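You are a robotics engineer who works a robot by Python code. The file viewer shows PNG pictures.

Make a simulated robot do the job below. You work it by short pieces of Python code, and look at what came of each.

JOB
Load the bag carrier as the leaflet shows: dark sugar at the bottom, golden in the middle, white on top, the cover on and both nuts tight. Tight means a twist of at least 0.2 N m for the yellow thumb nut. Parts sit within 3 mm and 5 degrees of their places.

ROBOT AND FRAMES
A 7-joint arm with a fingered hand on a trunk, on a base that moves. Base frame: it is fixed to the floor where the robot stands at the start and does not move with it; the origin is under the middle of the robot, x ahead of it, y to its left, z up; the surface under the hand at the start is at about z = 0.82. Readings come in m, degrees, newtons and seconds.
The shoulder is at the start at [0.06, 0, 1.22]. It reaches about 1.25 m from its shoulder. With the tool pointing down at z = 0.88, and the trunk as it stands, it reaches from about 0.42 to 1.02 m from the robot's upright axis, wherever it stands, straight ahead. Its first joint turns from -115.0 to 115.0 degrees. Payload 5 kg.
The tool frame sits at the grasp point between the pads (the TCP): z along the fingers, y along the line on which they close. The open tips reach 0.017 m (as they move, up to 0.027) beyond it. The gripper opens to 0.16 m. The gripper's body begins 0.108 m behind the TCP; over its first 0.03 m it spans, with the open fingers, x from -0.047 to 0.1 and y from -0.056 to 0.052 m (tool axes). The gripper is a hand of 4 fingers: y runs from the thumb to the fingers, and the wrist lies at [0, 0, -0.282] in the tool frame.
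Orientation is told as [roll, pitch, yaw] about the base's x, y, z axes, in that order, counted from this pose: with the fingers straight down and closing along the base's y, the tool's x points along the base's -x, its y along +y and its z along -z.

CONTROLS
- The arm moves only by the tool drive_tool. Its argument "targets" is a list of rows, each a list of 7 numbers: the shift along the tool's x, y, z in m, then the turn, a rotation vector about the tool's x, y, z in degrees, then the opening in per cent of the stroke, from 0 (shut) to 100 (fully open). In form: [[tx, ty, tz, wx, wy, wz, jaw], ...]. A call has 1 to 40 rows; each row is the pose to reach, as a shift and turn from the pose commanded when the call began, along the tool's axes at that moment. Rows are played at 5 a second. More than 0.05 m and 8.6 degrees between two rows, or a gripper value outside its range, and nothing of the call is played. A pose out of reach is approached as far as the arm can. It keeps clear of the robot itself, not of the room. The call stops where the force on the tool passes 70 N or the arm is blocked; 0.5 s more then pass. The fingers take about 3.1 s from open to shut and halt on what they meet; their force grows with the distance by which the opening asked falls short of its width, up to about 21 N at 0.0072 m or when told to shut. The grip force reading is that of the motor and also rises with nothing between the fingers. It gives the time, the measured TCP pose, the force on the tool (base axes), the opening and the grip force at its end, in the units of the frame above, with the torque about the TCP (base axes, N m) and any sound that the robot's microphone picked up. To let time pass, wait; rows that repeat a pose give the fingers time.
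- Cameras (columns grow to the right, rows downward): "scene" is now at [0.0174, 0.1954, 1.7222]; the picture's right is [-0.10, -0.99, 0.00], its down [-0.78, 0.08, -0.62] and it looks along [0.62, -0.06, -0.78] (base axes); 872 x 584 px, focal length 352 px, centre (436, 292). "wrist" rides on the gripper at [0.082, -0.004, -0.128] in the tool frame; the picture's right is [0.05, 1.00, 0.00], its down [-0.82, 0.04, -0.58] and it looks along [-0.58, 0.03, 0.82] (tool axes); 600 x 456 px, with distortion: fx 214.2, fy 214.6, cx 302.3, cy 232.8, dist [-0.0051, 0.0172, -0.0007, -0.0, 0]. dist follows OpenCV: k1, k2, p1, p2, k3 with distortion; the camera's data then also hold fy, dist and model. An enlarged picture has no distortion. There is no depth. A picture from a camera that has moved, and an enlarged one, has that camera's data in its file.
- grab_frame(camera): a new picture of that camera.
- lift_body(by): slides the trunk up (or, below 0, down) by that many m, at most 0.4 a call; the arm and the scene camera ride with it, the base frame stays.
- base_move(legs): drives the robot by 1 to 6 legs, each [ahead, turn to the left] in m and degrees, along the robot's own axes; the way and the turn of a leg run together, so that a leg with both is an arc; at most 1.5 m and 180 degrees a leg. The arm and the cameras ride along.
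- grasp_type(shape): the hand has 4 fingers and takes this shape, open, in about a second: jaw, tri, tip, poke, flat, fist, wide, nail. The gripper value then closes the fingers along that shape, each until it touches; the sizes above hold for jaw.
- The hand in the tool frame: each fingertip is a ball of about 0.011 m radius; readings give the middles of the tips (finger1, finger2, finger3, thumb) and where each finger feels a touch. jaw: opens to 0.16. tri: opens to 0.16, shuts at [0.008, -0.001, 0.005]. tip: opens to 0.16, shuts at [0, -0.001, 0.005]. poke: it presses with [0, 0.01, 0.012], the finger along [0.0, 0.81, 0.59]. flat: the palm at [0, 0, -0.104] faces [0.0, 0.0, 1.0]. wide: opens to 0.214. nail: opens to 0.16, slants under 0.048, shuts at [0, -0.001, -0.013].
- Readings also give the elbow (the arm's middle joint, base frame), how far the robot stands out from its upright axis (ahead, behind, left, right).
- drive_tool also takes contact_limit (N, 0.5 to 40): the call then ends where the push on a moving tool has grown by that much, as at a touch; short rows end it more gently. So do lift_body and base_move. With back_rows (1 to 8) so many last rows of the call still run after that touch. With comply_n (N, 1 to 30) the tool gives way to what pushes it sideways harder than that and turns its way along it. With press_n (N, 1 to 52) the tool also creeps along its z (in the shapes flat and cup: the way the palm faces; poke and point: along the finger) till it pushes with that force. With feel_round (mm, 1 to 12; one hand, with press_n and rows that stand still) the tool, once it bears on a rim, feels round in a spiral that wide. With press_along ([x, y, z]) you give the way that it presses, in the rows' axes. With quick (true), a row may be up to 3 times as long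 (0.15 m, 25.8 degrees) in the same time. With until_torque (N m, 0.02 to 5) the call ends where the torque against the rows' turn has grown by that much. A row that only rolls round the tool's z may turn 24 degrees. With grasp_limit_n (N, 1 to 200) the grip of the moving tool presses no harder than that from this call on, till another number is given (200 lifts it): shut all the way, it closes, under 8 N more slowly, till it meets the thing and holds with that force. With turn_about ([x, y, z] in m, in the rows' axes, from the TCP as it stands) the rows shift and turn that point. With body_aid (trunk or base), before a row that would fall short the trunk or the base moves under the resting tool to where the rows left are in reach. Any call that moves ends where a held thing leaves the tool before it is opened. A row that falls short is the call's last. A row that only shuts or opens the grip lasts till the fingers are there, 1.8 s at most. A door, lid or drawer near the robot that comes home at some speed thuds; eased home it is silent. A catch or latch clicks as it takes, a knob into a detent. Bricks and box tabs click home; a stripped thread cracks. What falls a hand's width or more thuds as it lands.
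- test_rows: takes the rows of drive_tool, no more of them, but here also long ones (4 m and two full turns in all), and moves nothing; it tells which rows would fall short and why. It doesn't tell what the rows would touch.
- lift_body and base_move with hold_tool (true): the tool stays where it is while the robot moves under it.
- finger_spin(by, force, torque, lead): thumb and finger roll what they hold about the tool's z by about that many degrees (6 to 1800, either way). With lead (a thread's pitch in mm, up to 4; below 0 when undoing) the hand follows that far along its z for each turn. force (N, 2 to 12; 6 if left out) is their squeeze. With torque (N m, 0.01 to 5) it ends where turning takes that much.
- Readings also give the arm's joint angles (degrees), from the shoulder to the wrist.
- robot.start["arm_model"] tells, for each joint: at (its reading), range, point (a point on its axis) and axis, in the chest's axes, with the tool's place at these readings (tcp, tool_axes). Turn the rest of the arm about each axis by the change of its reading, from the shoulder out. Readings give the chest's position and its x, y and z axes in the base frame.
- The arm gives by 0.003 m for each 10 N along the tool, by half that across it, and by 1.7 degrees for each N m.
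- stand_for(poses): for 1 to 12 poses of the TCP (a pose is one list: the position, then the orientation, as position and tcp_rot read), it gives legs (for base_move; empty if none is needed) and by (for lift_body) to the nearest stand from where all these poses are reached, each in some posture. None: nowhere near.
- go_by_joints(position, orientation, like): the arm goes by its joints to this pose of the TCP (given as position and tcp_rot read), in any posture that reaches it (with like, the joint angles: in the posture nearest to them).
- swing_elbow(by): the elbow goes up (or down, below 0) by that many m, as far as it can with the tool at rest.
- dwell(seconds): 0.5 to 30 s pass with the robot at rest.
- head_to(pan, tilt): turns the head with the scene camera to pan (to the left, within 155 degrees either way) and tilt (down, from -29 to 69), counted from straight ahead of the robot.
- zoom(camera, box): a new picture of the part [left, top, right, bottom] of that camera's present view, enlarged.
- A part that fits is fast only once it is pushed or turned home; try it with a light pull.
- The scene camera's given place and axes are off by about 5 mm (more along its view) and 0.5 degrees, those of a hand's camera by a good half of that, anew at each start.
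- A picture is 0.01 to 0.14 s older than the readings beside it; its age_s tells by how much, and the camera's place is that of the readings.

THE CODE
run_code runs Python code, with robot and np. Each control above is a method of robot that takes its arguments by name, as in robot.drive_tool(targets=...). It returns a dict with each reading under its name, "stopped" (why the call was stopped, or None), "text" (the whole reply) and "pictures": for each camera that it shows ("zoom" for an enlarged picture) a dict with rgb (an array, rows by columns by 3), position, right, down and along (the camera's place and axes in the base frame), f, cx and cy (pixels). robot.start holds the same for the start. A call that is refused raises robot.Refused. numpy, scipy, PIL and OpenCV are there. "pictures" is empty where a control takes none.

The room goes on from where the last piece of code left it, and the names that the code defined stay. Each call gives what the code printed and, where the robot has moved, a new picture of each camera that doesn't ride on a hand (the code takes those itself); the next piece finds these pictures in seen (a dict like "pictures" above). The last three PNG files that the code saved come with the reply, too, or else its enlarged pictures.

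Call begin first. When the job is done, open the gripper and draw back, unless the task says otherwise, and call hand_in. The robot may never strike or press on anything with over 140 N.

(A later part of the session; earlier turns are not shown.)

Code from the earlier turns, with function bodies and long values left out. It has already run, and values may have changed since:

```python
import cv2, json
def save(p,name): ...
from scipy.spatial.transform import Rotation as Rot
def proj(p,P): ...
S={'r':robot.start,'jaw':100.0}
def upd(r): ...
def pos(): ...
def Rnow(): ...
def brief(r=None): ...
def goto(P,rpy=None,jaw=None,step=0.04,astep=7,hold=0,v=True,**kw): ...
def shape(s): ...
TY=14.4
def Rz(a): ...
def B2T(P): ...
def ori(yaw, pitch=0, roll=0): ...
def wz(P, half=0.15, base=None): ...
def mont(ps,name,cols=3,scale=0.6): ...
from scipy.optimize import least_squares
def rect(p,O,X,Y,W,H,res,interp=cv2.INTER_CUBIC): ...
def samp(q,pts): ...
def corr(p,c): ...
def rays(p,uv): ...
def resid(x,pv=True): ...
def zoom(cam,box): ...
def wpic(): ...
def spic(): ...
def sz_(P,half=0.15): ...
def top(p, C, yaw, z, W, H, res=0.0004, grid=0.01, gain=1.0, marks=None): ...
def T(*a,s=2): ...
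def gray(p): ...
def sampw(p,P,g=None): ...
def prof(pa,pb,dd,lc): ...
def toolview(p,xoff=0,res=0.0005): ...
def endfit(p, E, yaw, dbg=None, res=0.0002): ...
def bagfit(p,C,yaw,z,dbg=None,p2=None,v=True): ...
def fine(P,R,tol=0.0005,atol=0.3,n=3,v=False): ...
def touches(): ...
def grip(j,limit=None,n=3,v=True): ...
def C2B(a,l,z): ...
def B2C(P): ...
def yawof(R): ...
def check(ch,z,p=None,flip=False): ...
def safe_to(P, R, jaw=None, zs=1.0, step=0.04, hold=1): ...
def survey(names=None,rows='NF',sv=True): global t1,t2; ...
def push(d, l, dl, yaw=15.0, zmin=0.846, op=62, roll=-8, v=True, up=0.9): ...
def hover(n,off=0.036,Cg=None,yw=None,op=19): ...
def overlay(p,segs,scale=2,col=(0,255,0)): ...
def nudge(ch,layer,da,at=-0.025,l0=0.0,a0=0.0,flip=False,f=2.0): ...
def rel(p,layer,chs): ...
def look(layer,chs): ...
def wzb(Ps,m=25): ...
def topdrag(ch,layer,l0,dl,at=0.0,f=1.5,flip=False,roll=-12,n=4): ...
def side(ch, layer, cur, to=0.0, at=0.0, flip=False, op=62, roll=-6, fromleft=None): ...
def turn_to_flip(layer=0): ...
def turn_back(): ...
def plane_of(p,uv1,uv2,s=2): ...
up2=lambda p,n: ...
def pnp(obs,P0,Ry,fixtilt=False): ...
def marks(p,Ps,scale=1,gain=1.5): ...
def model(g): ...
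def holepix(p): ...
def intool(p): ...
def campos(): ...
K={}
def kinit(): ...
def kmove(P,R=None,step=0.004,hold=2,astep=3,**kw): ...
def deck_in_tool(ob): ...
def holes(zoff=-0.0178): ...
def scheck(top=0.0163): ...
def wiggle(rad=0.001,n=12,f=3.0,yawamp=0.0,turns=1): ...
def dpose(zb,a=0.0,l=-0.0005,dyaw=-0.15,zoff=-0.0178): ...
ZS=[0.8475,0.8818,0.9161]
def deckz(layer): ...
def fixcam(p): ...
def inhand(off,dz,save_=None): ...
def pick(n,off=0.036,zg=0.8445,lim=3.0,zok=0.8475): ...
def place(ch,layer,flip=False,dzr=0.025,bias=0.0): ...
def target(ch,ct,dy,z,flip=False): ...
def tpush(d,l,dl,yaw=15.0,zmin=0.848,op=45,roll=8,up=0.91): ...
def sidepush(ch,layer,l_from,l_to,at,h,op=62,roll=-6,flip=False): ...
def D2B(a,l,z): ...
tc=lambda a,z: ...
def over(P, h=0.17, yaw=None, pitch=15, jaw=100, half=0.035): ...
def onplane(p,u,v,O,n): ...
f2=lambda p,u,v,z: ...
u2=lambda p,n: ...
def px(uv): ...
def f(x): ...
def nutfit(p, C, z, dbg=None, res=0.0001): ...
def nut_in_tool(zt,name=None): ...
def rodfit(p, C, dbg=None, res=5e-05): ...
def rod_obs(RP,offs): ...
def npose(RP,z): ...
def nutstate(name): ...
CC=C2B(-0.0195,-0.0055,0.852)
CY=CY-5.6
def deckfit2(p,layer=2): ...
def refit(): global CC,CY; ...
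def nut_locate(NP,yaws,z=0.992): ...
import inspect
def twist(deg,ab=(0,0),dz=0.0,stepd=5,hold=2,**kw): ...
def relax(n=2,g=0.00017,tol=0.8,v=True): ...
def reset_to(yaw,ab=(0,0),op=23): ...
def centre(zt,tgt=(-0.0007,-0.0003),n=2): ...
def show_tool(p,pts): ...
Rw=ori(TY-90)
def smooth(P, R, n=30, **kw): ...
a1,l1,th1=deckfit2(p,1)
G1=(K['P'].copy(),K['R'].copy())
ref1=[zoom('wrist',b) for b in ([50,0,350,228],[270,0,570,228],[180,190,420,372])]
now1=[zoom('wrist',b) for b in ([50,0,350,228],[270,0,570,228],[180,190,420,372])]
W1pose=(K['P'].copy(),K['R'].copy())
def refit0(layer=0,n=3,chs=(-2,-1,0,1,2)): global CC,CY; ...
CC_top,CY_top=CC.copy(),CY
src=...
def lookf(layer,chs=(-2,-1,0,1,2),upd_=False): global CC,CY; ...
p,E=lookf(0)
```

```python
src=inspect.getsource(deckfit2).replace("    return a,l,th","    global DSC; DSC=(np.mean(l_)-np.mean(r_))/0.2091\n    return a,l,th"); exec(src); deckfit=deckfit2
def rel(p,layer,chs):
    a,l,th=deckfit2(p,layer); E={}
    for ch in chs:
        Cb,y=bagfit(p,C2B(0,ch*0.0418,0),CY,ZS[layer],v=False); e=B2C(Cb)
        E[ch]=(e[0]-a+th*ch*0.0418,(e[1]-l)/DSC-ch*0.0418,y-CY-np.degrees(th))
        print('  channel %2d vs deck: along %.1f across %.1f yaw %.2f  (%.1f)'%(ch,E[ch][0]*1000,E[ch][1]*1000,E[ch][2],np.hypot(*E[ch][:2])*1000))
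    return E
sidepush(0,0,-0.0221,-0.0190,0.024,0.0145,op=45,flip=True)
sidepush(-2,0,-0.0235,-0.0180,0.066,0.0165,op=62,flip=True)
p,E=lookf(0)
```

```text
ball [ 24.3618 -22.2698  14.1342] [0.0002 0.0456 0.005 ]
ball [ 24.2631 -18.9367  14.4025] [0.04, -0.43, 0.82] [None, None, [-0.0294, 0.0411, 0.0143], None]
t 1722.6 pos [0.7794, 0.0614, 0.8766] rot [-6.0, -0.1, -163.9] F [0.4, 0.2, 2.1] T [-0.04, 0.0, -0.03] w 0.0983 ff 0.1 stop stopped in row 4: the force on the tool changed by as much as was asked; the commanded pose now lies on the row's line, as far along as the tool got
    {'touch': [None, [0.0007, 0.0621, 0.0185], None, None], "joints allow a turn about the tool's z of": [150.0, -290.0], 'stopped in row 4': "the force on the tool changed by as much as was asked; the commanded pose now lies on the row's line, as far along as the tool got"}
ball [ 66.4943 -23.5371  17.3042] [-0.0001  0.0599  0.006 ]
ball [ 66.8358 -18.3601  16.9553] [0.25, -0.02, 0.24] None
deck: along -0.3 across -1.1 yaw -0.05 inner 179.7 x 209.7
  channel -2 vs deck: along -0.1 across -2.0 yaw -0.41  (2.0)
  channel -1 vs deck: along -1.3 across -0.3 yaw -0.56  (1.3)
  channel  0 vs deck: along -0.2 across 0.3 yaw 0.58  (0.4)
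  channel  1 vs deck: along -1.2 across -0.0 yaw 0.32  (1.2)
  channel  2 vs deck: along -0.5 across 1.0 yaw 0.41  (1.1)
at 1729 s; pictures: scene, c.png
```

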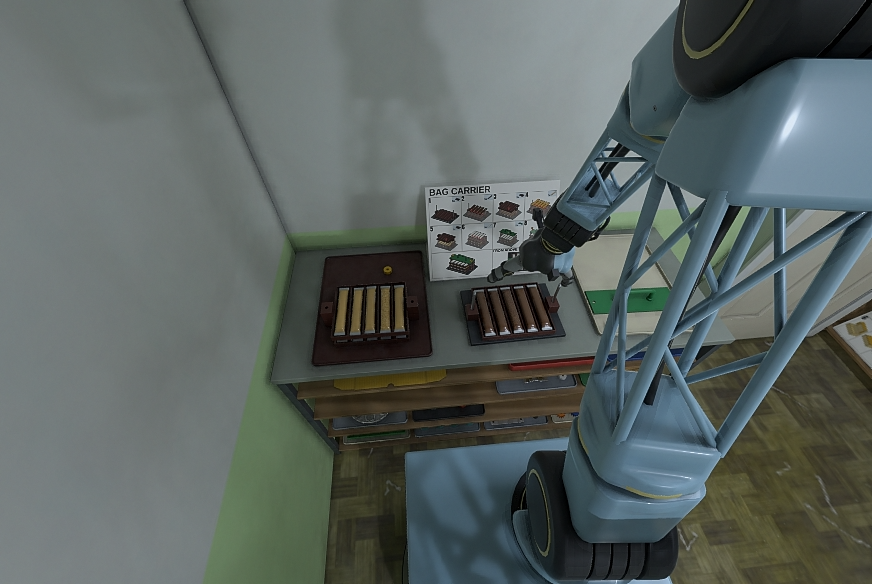

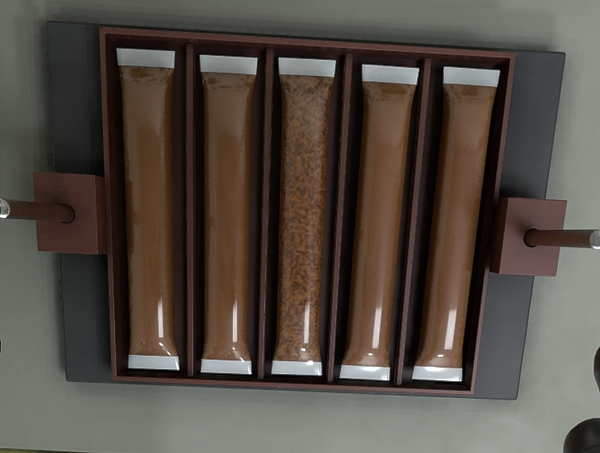

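```python
sidepush(-2,0,-0.0210,-0.0158,0.066,0.0172,op=62,flip=True)
p,E=lookf(0)
```

```text
t 1740.2 pos [0.7794, 0.0634, 0.8764] rot [-5.9, -0.1, -163.7] F [0.0, 1.0, 0.4] T [-0.03, -0.01, -0.02] w 0.0992 ff 0.1 stop stopped in row 5: the force on the tool changed by as much as was asked; the commanded pose now lies on the row's line, as far along as the tool got
    {'mean force': [-0.62, -0.03, 1.74], 'touch': [None, [0.0006, 0.0626, 0.0187], None, None], "joints allow a turn about the tool's z of": [150.0, -300.0], 'stopped in row 5': "the force on the tool changed by as much as was asked; the commanded pose now lies on the row's line, as far along as the tool got"}
ball [ 66.1835 -21.8231  16.5292] [0.0006 0.0604 0.0063]
ball [ 65.5389 -16.3983  17.3105] [-0.06, -0.56, 0.67] [[0.0265, 0.0629, 0.0189], None, None, None]
deck: along -1.6 across -0.5 yaw 0.01 inner 179.3 x 209.3
  channel -2 vs deck: along 0.0 across 0.1 yaw 0.74  (0.1)
  channel -1 vs deck: along -1.3 across -0.4 yaw -0.57  (1.4)
  channel  0 vs deck: along -0.3 across 0.3 yaw 0.60  (0.4)
  channel  1 vs deck: along -1.3 across -0.1 yaw 0.32  (1.3)
  channel  2 vs deck: along -0.5 across 1.0 yaw 0.39  (1.1)
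at 1746 s; pictures: scene, c.png
```

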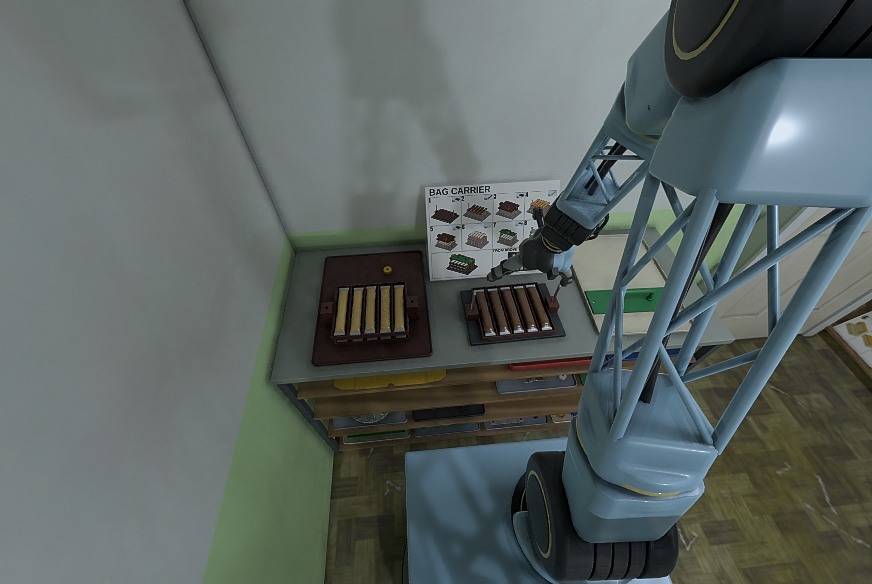

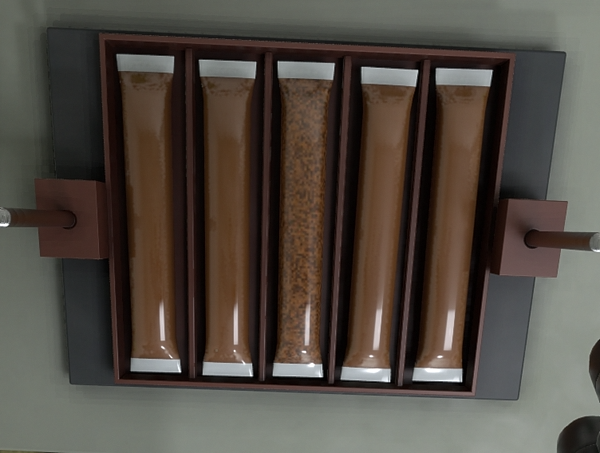

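```python
turn_back()
fits=[]
for k in range(2):
    p,E=refit0(0,n=4,chs=()); fits.append(np.r_[CC[:2],CY])
print(fits); m=np.mean(fits,0); CC=np.r_[m[:2],0.852]; CY=m[2]
CCb,CYb=CC.copy(),CY
def fit_at(C,yaw,ztop,n=3,chs=(-2,-1,0,1,2)):
    # deck pose (and bags) anywhere; restores the carrier frame afterwards
    global CC,CY
    sv=(CC.copy(),CY,list(ZS)); global deckz; dz0=deckz
    CC=np.r_[C[:2],0.852]; CY=yaw; deckz=lambda layer:ztop; ZS[0]=ztop-0.0045
    try:
        goto(C2B(0.035,0,max(1.06,ztop+0.19)),ori(CY,20),jaw=100,hold=3,v=False); kinit()
        for k in range(n): kmove(K['P']+[0,0,0.002*(-1)**k])
        p=fixcam(wz(C2B(0,0,ztop),0.175)); save(p,'c.png')
        for i in range(3):
            a,l,th=deckfit2(p,0); CC=C2B(a,l,0.852); CY=CY+np.degrees(th)
        E=rel(p,0,chs); out=(np.r_[CC[:2],ztop],CY,E)
    finally:
        CC,CY=sv[0],sv[1]; ZS[0]=sv[2][0]; deckz=dz0
    return out
C0=W1pose[0]-Rz(TY)@np.array([0.001,0,0])
D1c,D1y,E1=fit_at(C0,yawof(W1pose[1])+90,0.824+0.018+0.0343)
print(B2T(D1c),D1y,B2T(W1pose[0]))
```

```text
deck: along 0.7 across 0.1 yaw -0.15 inner 179.5 x 209.6
deck: along 0.0 across -0.0 yaw -0.00 inner 179.5 x 209.6
deck: along 0.0 across -0.0 yaw 0.00 inner 179.5 x 209.6
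[0.7034 0.089  0.852 ] 16.04570588029896 moved 0.018636028767333265 -4.957437745464674
deck: along 0.8 across -0.1 yaw 0.10 inner 179.4 x 209.4
deck: along 0.0 across 0.0 yaw -0.00 inner 179.4 x 209.4
deck: along 0.0 across -0.0 yaw 0.00 inner 179.4 x 209.4
[0.7041 0.0891 0.852 ] 16.144484984079774 moved 0.018008651341887085 -4.85865864168386
[array([ 0.7034,  0.089 , 16.0457]), array([ 0.7041,  0.0891, 16.1445])]
deck: along -1.2 across -0.4 yaw 0.78 inner 177.8 x 205.7
deck: along -0.1 across 0.2 yaw 0.09 inner 177.7 x 205.8
deck: along 0.0 across 0.2 yaw 0.07 inner 177.7 x 206.2
deck: along -0.0 across 0.0 yaw 0.01 inner 177.7 x 206.2
  channel -2 vs deck: along -4.1 across -2.2 yaw -1.54  (4.7)
  channel -1 vs deck: along -3.0 across -2.5 yaw -0.72  (3.9)
  channel  0 vs deck: along 0.0 across -0.1 yaw -1.03  (0.1)
  channel  1 vs deck: along -1.5 across -1.6 yaw -1.77  (2.2)
  channel  2 vs deck: along 2.2 across 1.3 yaw -1.20  (2.6)
[0.7221 0.3361 0.8763] 15.39474419099675 [0.7243 0.3362 0.8688]
at 1765 s; pictures: scene, c.png
```

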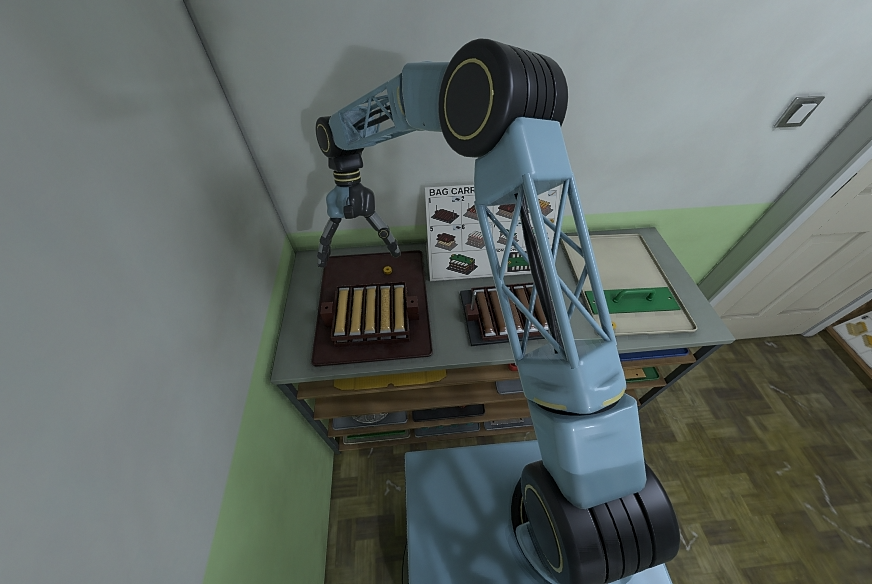

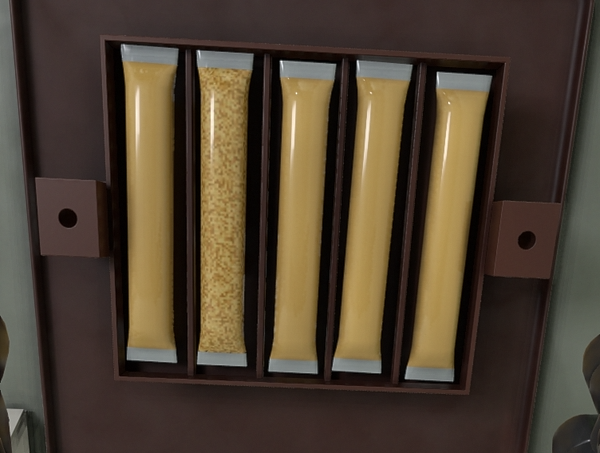

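```python
goto([*W1pose[0][:2],1.06],ori(TY-45,5),v=False); goto([*W1pose[0][:2],1.04],Rw,v=False)
shape('wide')
goto([*W1pose[0][:2],0.94],Rw,jaw=96,step=0.025,hold=3,v=False)
kinit(); r=kmove([*W1pose[0][:2],0.90],Rw,step=0.008,contact_limit=3)
r=kmove([*W1pose[0][:2],0.8763-0.0125],Rw,step=0.004,contact_limit=2.5); brief(r); assert not r['stopped']
grip(90,8,n=2,v=False); r=grip(84,8,n=3); r=grip(70,20,n=3)
kinit(); r=kmove(K['P']+[0,0,0.007],step=0.001,contact_limit=10); brief(r)
BOX=([50,0,350,228],[270,0,570,228],[180,190,420,372])
new1=[zoom('wrist',b) for b in BOX]
mont(ref1+new1,'a.png',cols=3,scale=1)
print(ref1[0].keys())
```

```text
t 1775.9 pos [0.6171, 0.5052, 0.8659] rot [0.0, -0.1, -75.9] F [0.2, -0.1, 0.7] T [0.02, -0.01, -0.02] w 0.2053 ff 0.0 stop None
    {'mean force': [-0.02, -0.6, 0.05], "joints allow a turn about the tool's z of": [190.0, -250.0]}
t 1778.6 pos [0.6171, 0.506, 0.8646] rot [-0.2, -0.1, -75.8] F [-0.2, -0.4, 1.1] T [0.0, 0.04, 0.02] w 0.1887 ff 8.0 stop None
    {'mean force': [-0.12, -0.05, 0.43], 'touch': [None, [-0.0001, 0.0922, -0.0101], [-0.0302, 0.0918, -0.0098], [0.0001, -0.0942, -0.0103]], "joints allow a turn about the tool's z of": [190.0, -250.0]}
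    tips [[0.0288, 0.104, -0.0034], [-0.0005, 0.1024, -0.0024], [-0.0296, 0.1028, -0.0018], [0.0005, -0.1073, -0.0049]]
t 1779.4 pos [0.6172, 0.5061, 0.8649] rot [-0.1, 0.0, -75.8] F [0.1, 0.7, 1.6] T [0.03, -0.02, 0.03] w 0.189 ff 19.5 stop None
    {'mean force': [0.13, -0.11, 1.16], 'touch': [[0.0301, 0.0922, -0.0098], [0.0004, 0.0918, -0.0099], [-0.0298, 0.0922, -0.0095], [-0.0001, -0.0938, -0.0096]], "joints allow a turn about the tool's z of": [190.0, -250.0]}
    tips [[0.0301, 0.1014, -0.0013], [0.0005, 0.1019, -0.0018], [-0.0301, 0.1019, -0.0008], [-0.0001, -0.1061, -0.004]]
t 1781.4 pos [0.6177, 0.5063, 0.8689] rot [-0.1, -0.1, -76.0] F [0.2, -0.1, -4.3] T [0.03, -0.01, 0.03] w 0.1883 ff 20.0 stop None
    {'mean force': [-0.09, 0.27, -4.73], 'touch': [[0.0301, 0.0906, -0.0087], [0.0006, 0.0917, -0.009], [-0.0297, 0.0918, -0.0086], [0.0004, -0.0941, -0.0093]], "joints allow a turn about the tool's z of": [190.0, -250.0]}
dict_keys(['position', 'right', 'down', 'along', 'f', 'cx', 'cy', 'age_s', 'rgb', 'tcp', 'R'])
at 1781 s; pictures: scene, a.png
```

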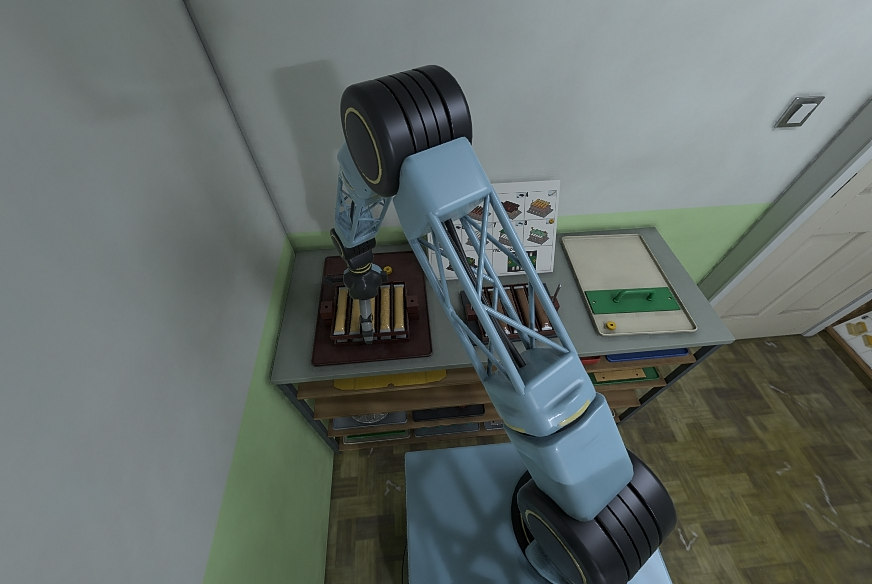

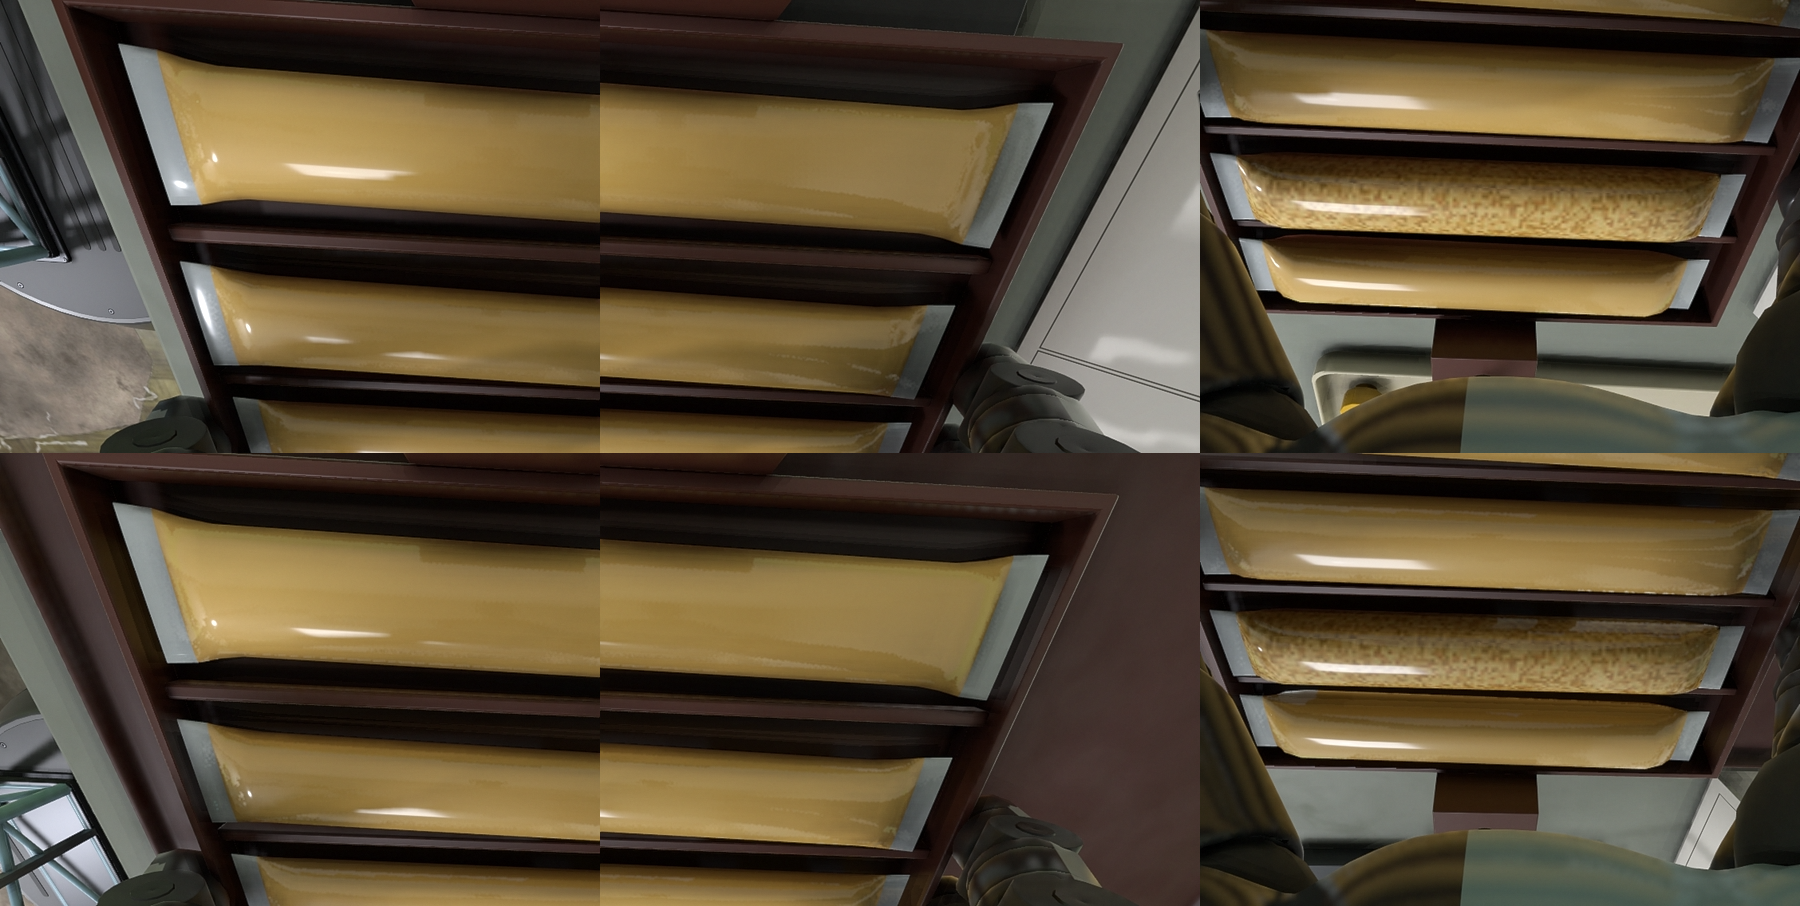

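```python
def C2Bf(CCx,CYx,a,l,z): return np.array([CCx[0],CCx[1],0])+Rz(CYx)@np.array([a,l,z])
def mkDT(Pw,yaw,G): return (G[1].T@(Pw-G[0]), G[1].T@Rz(yaw))
def track(ref,new,pts,DTr,v=True):
    ob=[]
    for pr,pn,uv in zip(ref,new,pts):
        g=lambda p: cv2.normalize(cv2.GaussianBlur(np.sqrt(p['rgb'].astype(np.float32).mean(2)),(0,0),1),None,0,255,cv2.NORM_MINMAX).astype(np.uint8)
        g0_,g1_=g(pr),g(pn); q=intool(pr)
        for u,v_ in uv:
            h=12; s=22
            A=cv2.copyMakeBorder(g0_,40,40,40,40,cv2.BORDER_REPLICATE); B=cv2.copyMakeBorder(g1_,40,40,40,40,cv2.BORDER_REPLICATE)
            t=A[v_+40-h:v_+41+h,u+40-h:u+41+h]; w=B[v_+40-h-s:v_+41+h+s,u+40-h-s:u+41+h+s]
            sc=cv2.matchTemplate(w,t,cv2.TM_CCOEFF_NORMED); sc=cv2.resize(sc,None,fx=8,fy=8,interpolation=cv2.INTER_CUBIC); _,mx,_,loc=cv2.minMaxLoc(sc)
            d=(np.array(loc)+0.5)/8-0.5-s
            dr=q['along']+q['right']*(u-q['cx'])/q['f']+q['down']*(v_-q['cy'])/q['f']
            o=DTr[1].T@(q['position']-DTr[0]); dd=DTr[1].T@dr; M=o+dd*(-0.0045-o[2])/dd[2]
            if mx>0.85: ob.append((intool(pn),M,np.array([u,v_])+d,proj(q,DTr[0]+DTr[1]@M)[0]-np.array([u,v_])))
    def f(x):
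        R=Rot.from_rotvec(x[3:]).as_matrix()@DTr[1]
        return np.concatenate([proj(p,DTr[0]+x[:3]+R@M)[0]-uv-e0 for p,M,uv,e0 in ob])
    s=least_squares(f,np.zeros(6),x_scale=0.001,loss='soft_l1',f_scale=0.5)
    if v: print('n',len(ob),'rms %.2f'%np.sqrt(np.mean(s.fun**2)),'shift',s.x[:3]*1000,'rot',np.degrees(s.x[3:]))
    return DTr[0]+s.x[:3],Rot.from_rotvec(s.x[3:]).as_matrix()@DTr[1]
DTr1=mkDT(C2Bf(CC_top,CY_top,a1,l1,deckz(1)),CY_top+np.degrees(th1),G1); print(DTr1)
PT1=[[(118,44),(172,205),(181,261),(217,365),(234,398)],[(453,103),(391,247),(355,305),(313,397),(311,423)],[(11,153),(34,218),(38,239),(57,291),(545,174),(521,236),(510,260),(490,309)]]
DTn=track(ref1,now1,PT1,DTr1); DT=track(ref1,new1,PT1,DTr1)
MP=[(-92,107,0),(92,107,0),(92,-107,0),(-89.5,104.5,0),(89.5,104.5,0),(89.5,-104.5,0),(-19.7,-107.3,16.3),(19.7,-107.3,16.3),(-19.7,107.3,0),(19.7,107.3,0)]
mont([marks(intool(p),[D[0]+D[1]@(np.array(m)/1000) for m in MP]) for D,ps in ((DTr1,ref1),(DT,new1)) for p in ps],'a.png',cols=3,scale=1)
```

```text
(array([ 0.0006, -0.0005, -0.0099]), array([[ 0.0012,  1.    , -0.0009],
       [ 1.    , -0.0013, -0.0044],
       [-0.0044, -0.001 , -1.    ]]))
n 18 rms 0.56 shift [-0.0413 -0.33    2.4155] rot [-0.0909 -0.6182 -0.1516]
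n 18 rms 0.33 shift [-0.4648 -0.3758 -0.1858] rot [ 0.2998  0.1145 -0.4058]
at 1781 s; pictures: a.png
```

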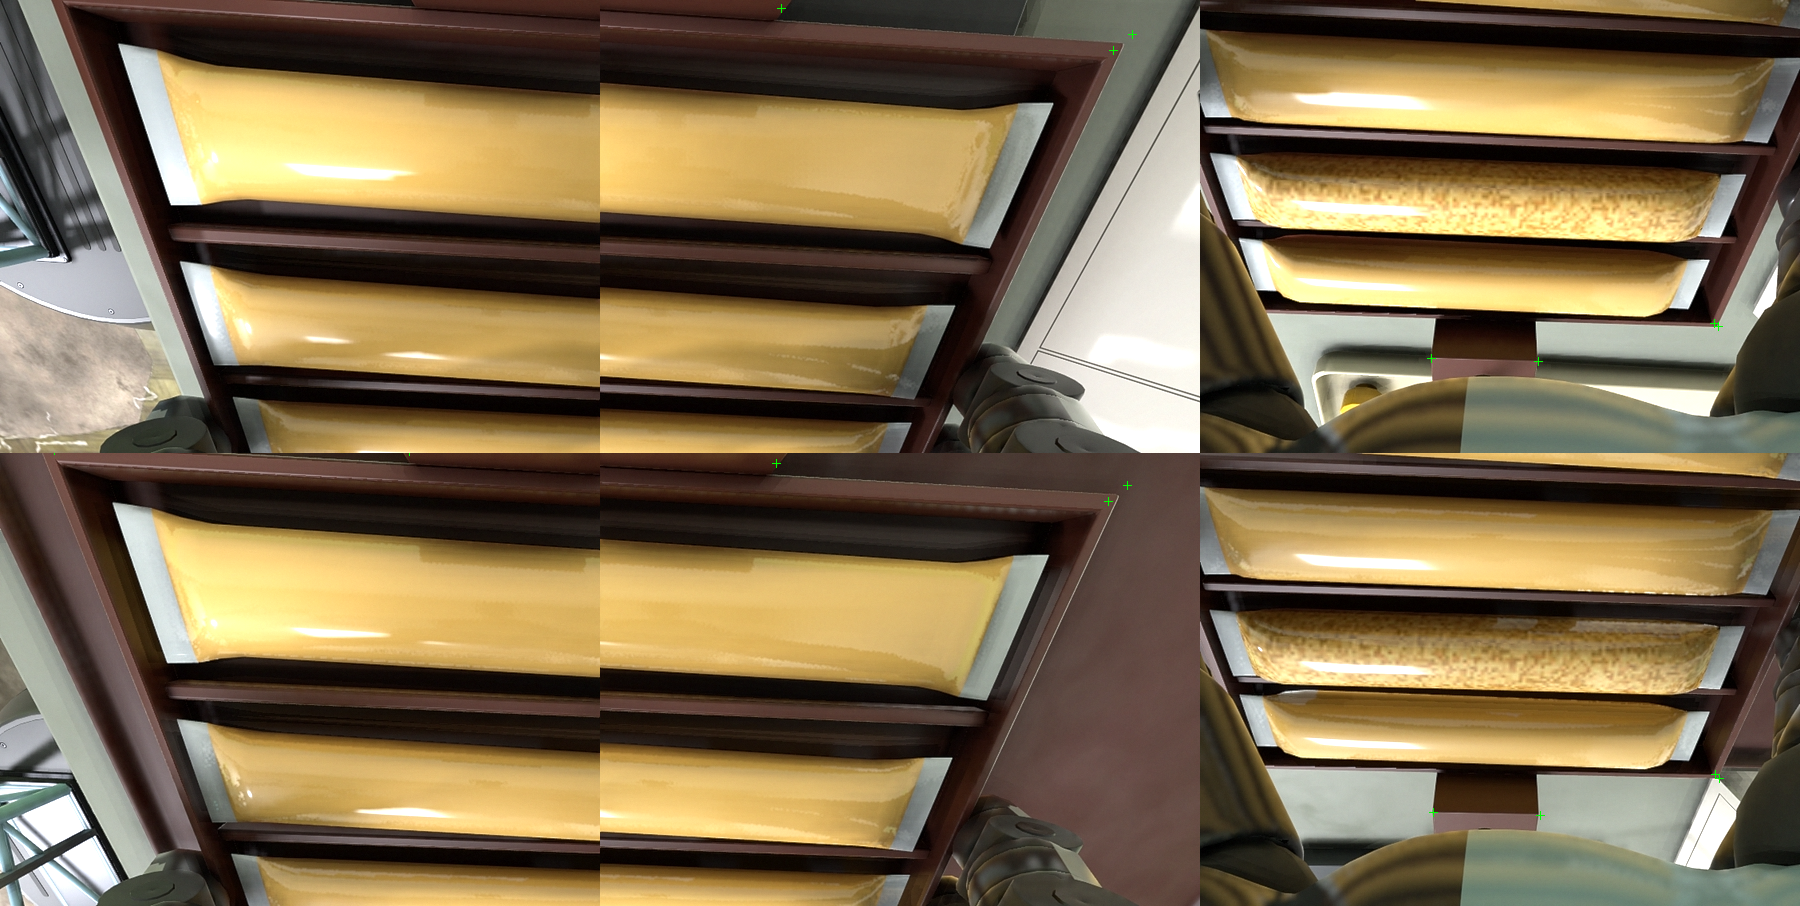

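```python
def crop(p,u,v,h=25,k=6,gain=2.2):
    A=cv2.copyMakeBorder(p['rgb'],h,h,h,h,cv2.BORDER_CONSTANT); c=A[v:v+2*h,u:u+2*h]
    c=np.clip(255*(c/255.)**0.55,0,255).astype(np.uint8); c=np.ascontiguousarray(cv2.resize(c,None,fx=k,fy=k,interpolation=cv2.INTER_CUBIC))
    cv2.drawMarker(c,(h*k+k//2,h*k+k//2),(0,255,0),cv2.MARKER_CROSS,9,1); cv2.putText(c,'%d,%d'%(u,v),(3,14),0,0.5,(0,255,255),1); return c
cs=[(0,63,7),(0,80,22),(0,424,12),(1,175,21),(1,521,44),(1,502,59),(2,517,325),(2,232,357),(2,337,360),(0,172,226),(1,390,262),(2,535,239)]
mont([crop(ref1[i],u,v) for i,u,v in cs],'a.png',cols=6,scale=1)
```

```text
at 1781 s; pictures: a.png
```

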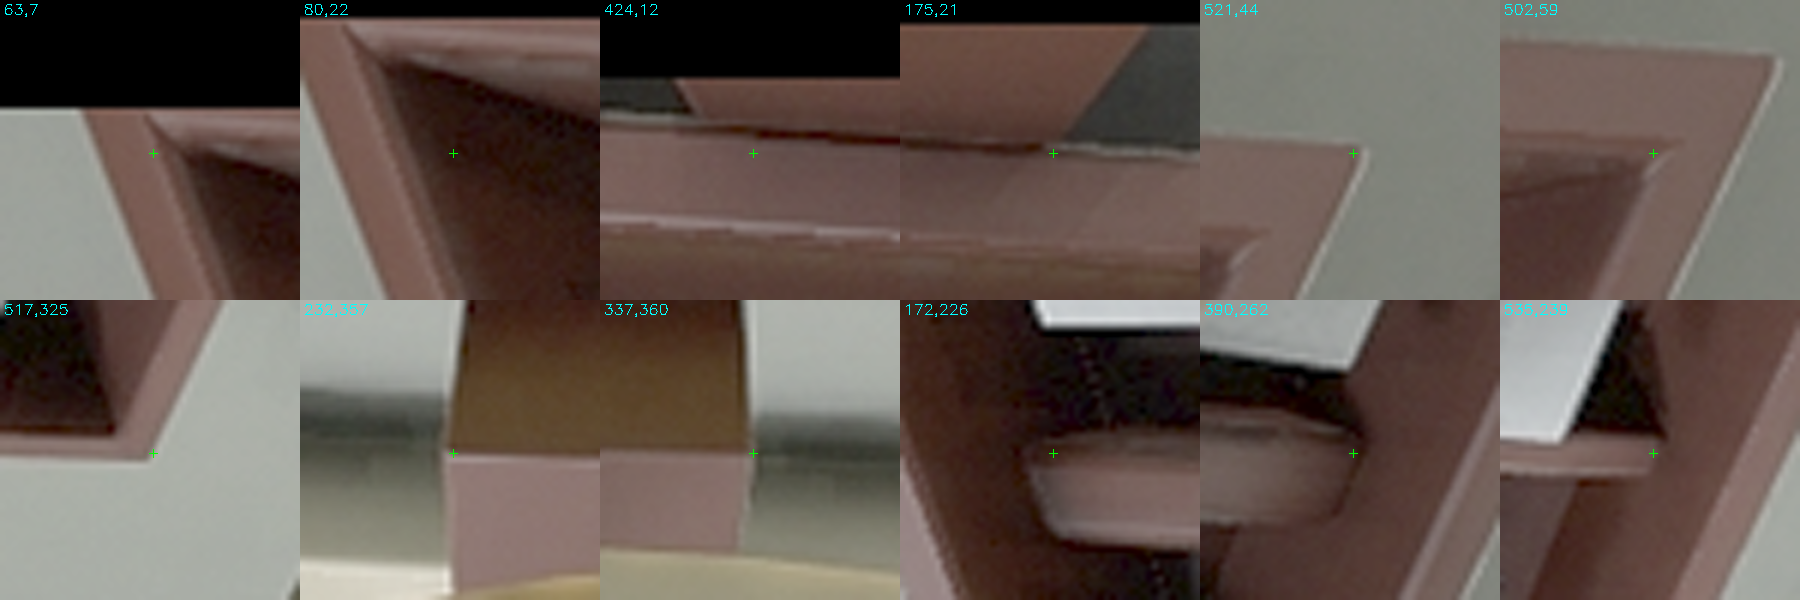

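```python
def pnp_deck(pics,ob,D0,v=True):
    def f(x):
        R=Rot.from_rotvec(x[3:6]).as_matrix()@D0[1]
        return np.concatenate([proj(intool(pics[i]),D0[0]+x[:3]+R@(np.array(M)/1000))[0]-np.array(uv) for i,uv,M in ob])
    s=least_squares(f,np.zeros(6),x_scale=0.001); 
    if v: print('rms %.2f'%np.sqrt(np.mean(s.fun**2)),s.x[:3]*1000,np.degrees(s.x[3:6]),s.fun.round(1))
    return D0[0]+s.x[:3],Rot.from_rotvec(s.x[3:6]).as_matrix()@D0[1]
ob=[(0,(62,1),(-89.4,104.4,0)),(1,(523.5,43),(91.9,106.9,0)),(1,(506.5,56.8),(89.6,104.6,0)),(0,(415.5,6.5),(-19.6,107.1,0)),(1,(175.3,19.3),(19.6,107.1,0)),
    (2,(516.3,326.3),(91.9,-106.9,0)),(2,(510.7,322),(89.5,-104.5,0)),(2,(230.5,357.3),(-19.6,-107.3,16.3)),(2,(336.8,360),(19.6,-107.3,16.3))]
DTr1b=pnp_deck(ref1,ob,DTr1)
print(DTr1b[0]*1000)
# where the deck stood (base-deck frame of that time) according to this in-hand pose
for D,nm in ((DTr1,'assumed'),(DTr1b,'pnp')):
    Pw=G1[0]+G1[1]@D[0]; Rw_=G1[1]@D[1]; print(nm,Rz(CY_top).T@(Pw-np.r_[CC_top[:2],0])*1000,Rot.from_matrix(Rz(CY_top).T@Rw_).as_euler('xyz',degrees=True))
```

```text
rms 0.69 [-1.3187 -0.4705  0.6366] [ 0.0316  0.2108 -0.0282] [ 0.6  0.6  0.4  0.1 -0.5  0.7 -1.6 -1.   1.1 -0.5 -0.8 -0.7  0.4 -0.1
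  0.4  0.4 -0.1  0.6]
[-0.7501 -0.9807 -9.2845]
assumed [ -0.1953   1.4691 886.3   ] [-0.      0.     -0.2417]
pnp [ -0.6758   0.1525 885.6666] [ 0.2109  0.0313 -0.2144]
at 1781 s; pictures: none, as the robot has not moved
```

```python
DT=track(ref1,new1,PT1,DTr1b)
goto(pos()+[0,0,0.02],step=0.005,v=False)
smooth([*pos()[:2],0.99],Rnow(),n=12)
P,R=dpose(0.975,-0.0001,-0.001,-0.1); smooth(P,R,n=30)
new1=[zoom('wrist',b) for b in BOX]; DT=track(ref1,new1,PT1,DTr1b)
kinit()
for zb in (0.968,0.962,0.958,0.955):
    P,R=dpose(zb,-0.0001,-0.001,-0.1); r=kmove(P,R,step=0.003,contact_limit=3)
    print(holes().round(1).tolist(),r.get('mean force'),r['stopped'])
    if r['stopped']: break
scheck()
```

```text
n 18 rms 0.33 shift [-0.4691 -0.3707 -0.1882] rot [ 0.3002  0.1135 -0.4054]
t 1785.5 pos [0.6177, 0.5058, 0.9909] rot [-0.1, 0.0, -76.0] F [0.7, 0.1, -4.5] T [-0.01, -0.01, 0.0] w 0.1856 ff 19.6 stop None
    {'touch': [[0.0299, 0.0904, -0.009], [-0.0004, 0.0908, -0.01], [-0.0297, 0.0916, -0.0095], [0.0011, -0.0951, -0.0095]], "joints allow a turn about the tool's z of": [190.0, -250.0]}
t 1791.8 pos [0.7076, 0.0897, 0.983] rot [0.1, -0.3, -74.3] F [-0.1, 0.2, -5.4] T [0.0, -0.03, -0.01] w 0.1893 ff 20.1 stop None
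    {'touch': [[0.03, 0.0902, -0.0089], [0.0001, 0.091, -0.0085], [-0.031, 0.0914, -0.0081], [0.0004, -0.0953, -0.0096]], "joints allow a turn about the tool's z of": [240.0, -220.0]}
n 18 rms 0.15 shift [-0.4615 -1.2142  0.1458] rot [ 0.6462  0.0551 -0.3426]
[[-0.9, 122.3, 968.2], [-0.4, -124.1, 968.3]] [0.22, -0.04, -4.54] None
[[0.2, 122.3, 962.0], [0.6, -124.1, 961.9]] [-0.2, 0.22, -4.35] None
[[0.9, 122.0, 958.0], [-1.1, -124.4, 957.9]] [-0.31, -0.15, -4.63] None
[[-0.5, 121.9, 955.0], [-0.0, -124.5, 954.9]] [0.11, -0.29, -4.08] None
at 1796 s; pictures: scene, a.png, b.png
```

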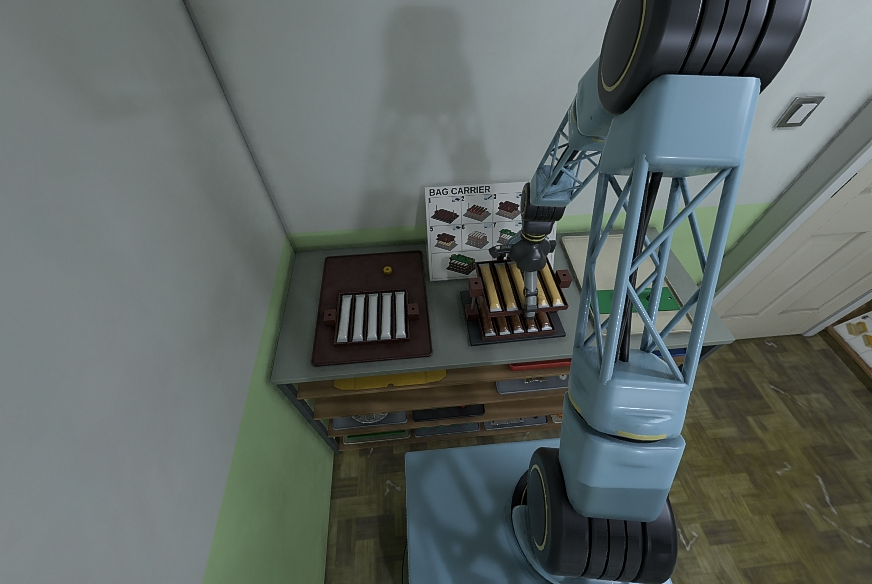

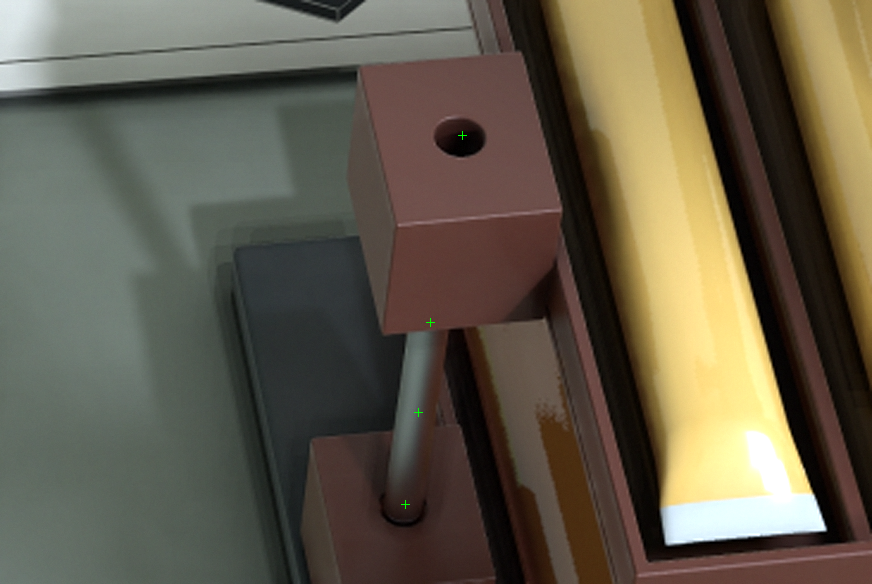

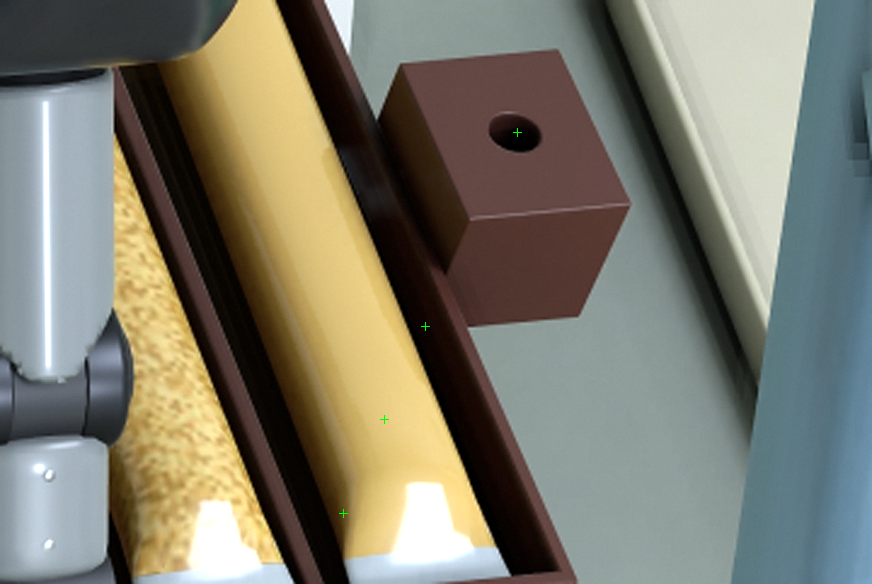

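```python
def down(dz,step=0.001,lim=2.5,hold=2):
    r=kmove(K['P']+[0,0,-dz],step=step,contact_limit=lim,hold=hold)
    print(holes().round(1).tolist(),r.get('mean force',r['wrist_force']),r['wrist_torque'],r['stopped'] and 'STOP'); return r
for dz,st in ((0.006,0.001),(0.005,0.001),(0.005,0.001),(0.015,0.002),(0.015,0.002),(0.015,0.002),(0.015,0.002)):
    r=down(dz,st)
    if r['stopped'] or r['mean force'][2]>-2.8: break
save(sz_(C2B(0,0,0.92),0.19),'a.png')
```

```text
[[-0.6, 121.7, 949.0], [-0.4, -124.7, 948.9]] [-0.8, -0.27, -4.15] [0.0, -0.01, -0.01] None
[[-0.4, 121.4, 944.2], [-0.3, -125.0, 943.7]] [-0.66, 0.08, -3.88] [0.01, -0.02, 0.01] None
[[1.1, 121.4, 943.7], [1.3, -125.0, 943.2]] [-0.9, -0.6, -4.0] [-0.03, 0.03, 0.03] STOP
at 1801 s; pictures: scene, a.png
```

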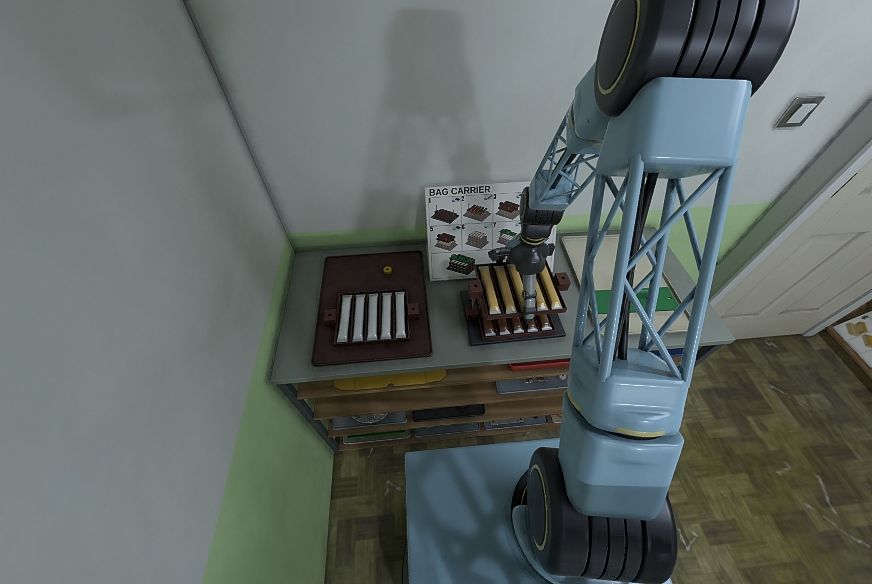

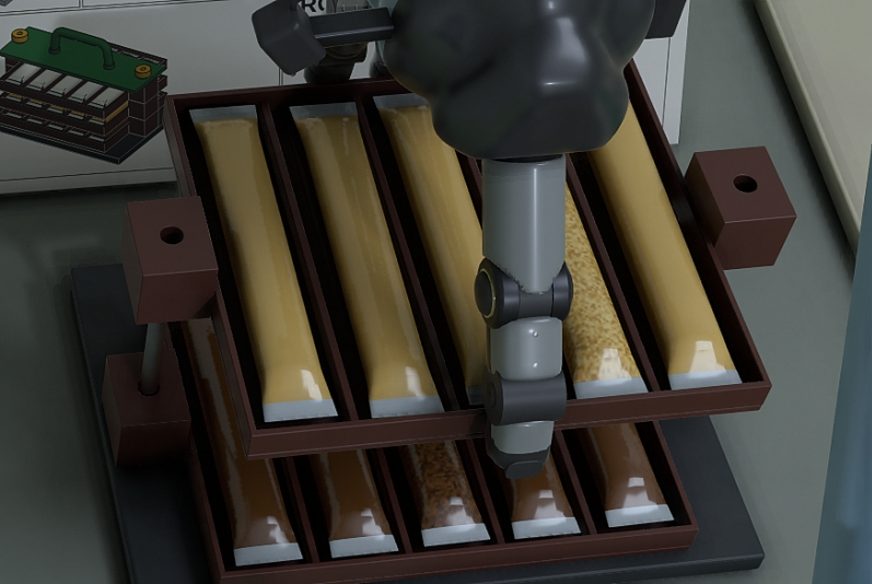

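```python
kmove(K['P']+Rz(CY)@np.array([-0.0008,0.0005,0.0008]),step=0.001)
for dz,st in ((0.005,0.001),(0.015,0.002),(0.015,0.002),(0.015,0.002),(0.015,0.002)):
    r=down(dz,st)
    if r['stopped'] or r['mean force'][2]>-2.8: break
```

```text
[[0.0, 121.9, 938.8], [0.1, -124.5, 938.6]] [0.12, -0.32, -4.14] [-0.01, -0.01, -0.02] None
[[-0.2, 121.9, 924.0], [0.2, -124.5, 923.4]] [0.1, 0.03, -4.1] [0.0, 0.0, -0.01] None
[[-0.1, 122.4, 908.9], [-0.2, -124.0, 908.7]] [-0.18, 0.39, -4.5] [0.01, -0.01, 0.01] None
[[-0.9, 122.4, 893.9], [-0.1, -124.0, 893.7]] [-0.26, 0.28, -4.04] [0.01, -0.05, 0.0] None
[[-0.7, 122.7, 878.7], [-0.0, -123.7, 878.6]] [-1.02, -0.47, -3.77] [0.03, -0.05, 0.04] None
at 1812 s; pictures: scene
```

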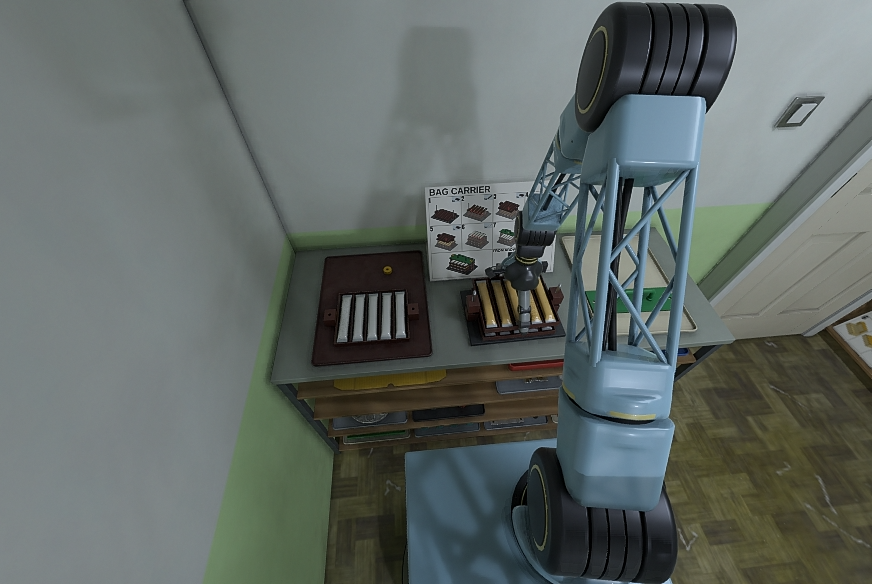

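```python
kmove(K['P']+Rz(CY)@np.array([-0.0008,0.0,0.0]),step=0.001)
r=down(0.007,0.001); r=down(0.006,0.0006,lim=4)
r=upd(robot.dwell(seconds=0.6)); print(r['mean force'])
for i in range(3):
    if r['mean force'][2]>-1.2: break
    r=kmove(K['P']+[0,0,-0.0006],step=0.0003); print(r['mean force'],holes().round(1).tolist())
assert holes()[0,2]<870.5
grip(86,n=2,v=False); r=grip(96,n=3,v=False)
goto(pos()+[0,0,0.03],step=0.006,v=False); goto([*pos()[:2],1.06],step=0.03,v=False)
goto(C2B(0,0,1.09),ori(CY-45,10),v=False); shape('jaw')
p,E=refit0(1)
print('deck vs base', Rz(CYb).T@(CC-CCb)*1000, CY-CYb)
```

```text
[[-1.6, 122.1, 871.9], [-0.8, -124.3, 871.5]] [0.07, 0.14, -4.79] [0.04, -0.02, 0.08] None
[[-1.3, 121.5, 870.1], [-1.2, -124.9, 869.3]] [-1.1, 0.1, -1.3] [0.08, 0.01, -0.01] STOP
[-0.68, -0.01, -2.18]
[1.03, -0.11, -2.46] [[-1.5, 121.8, 869.8], [-1.0, -124.6, 869.0]]
[2.12, 0.08, -0.31] [[-1.8, 121.9, 869.5], [-1.0, -124.5, 868.7]]
deck: along -1.3 across -0.9 yaw 0.06 inner 179.0 x 209.0
deck: along -0.0 across 0.0 yaw -0.00 inner 179.0 x 209.0
deck: along -0.0 across 0.0 yaw -0.00 inner 179.0 x 209.0
  channel -2 vs deck: along -4.1 across -0.6 yaw -1.03  (4.2)
  channel -1 vs deck: along -3.4 across -1.6 yaw -0.17  (3.8)
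  channel  0 vs deck: along -0.8 across 0.2 yaw -0.43  (0.8)
  channel  1 vs deck: along -2.7 across -1.9 yaw -1.23  (3.3)
  channel  2 vs deck: along 0.6 across 0.4 yaw -0.69  (0.8)
[0.7027 0.0878 0.852 ] 16.152035057376597 moved 0.019906946052716906 -4.851108568387037
deck vs base [-1.3232 -0.8984 -0.    ] 0.056939625187229836
at 1833 s; pictures: scene, c.png
```

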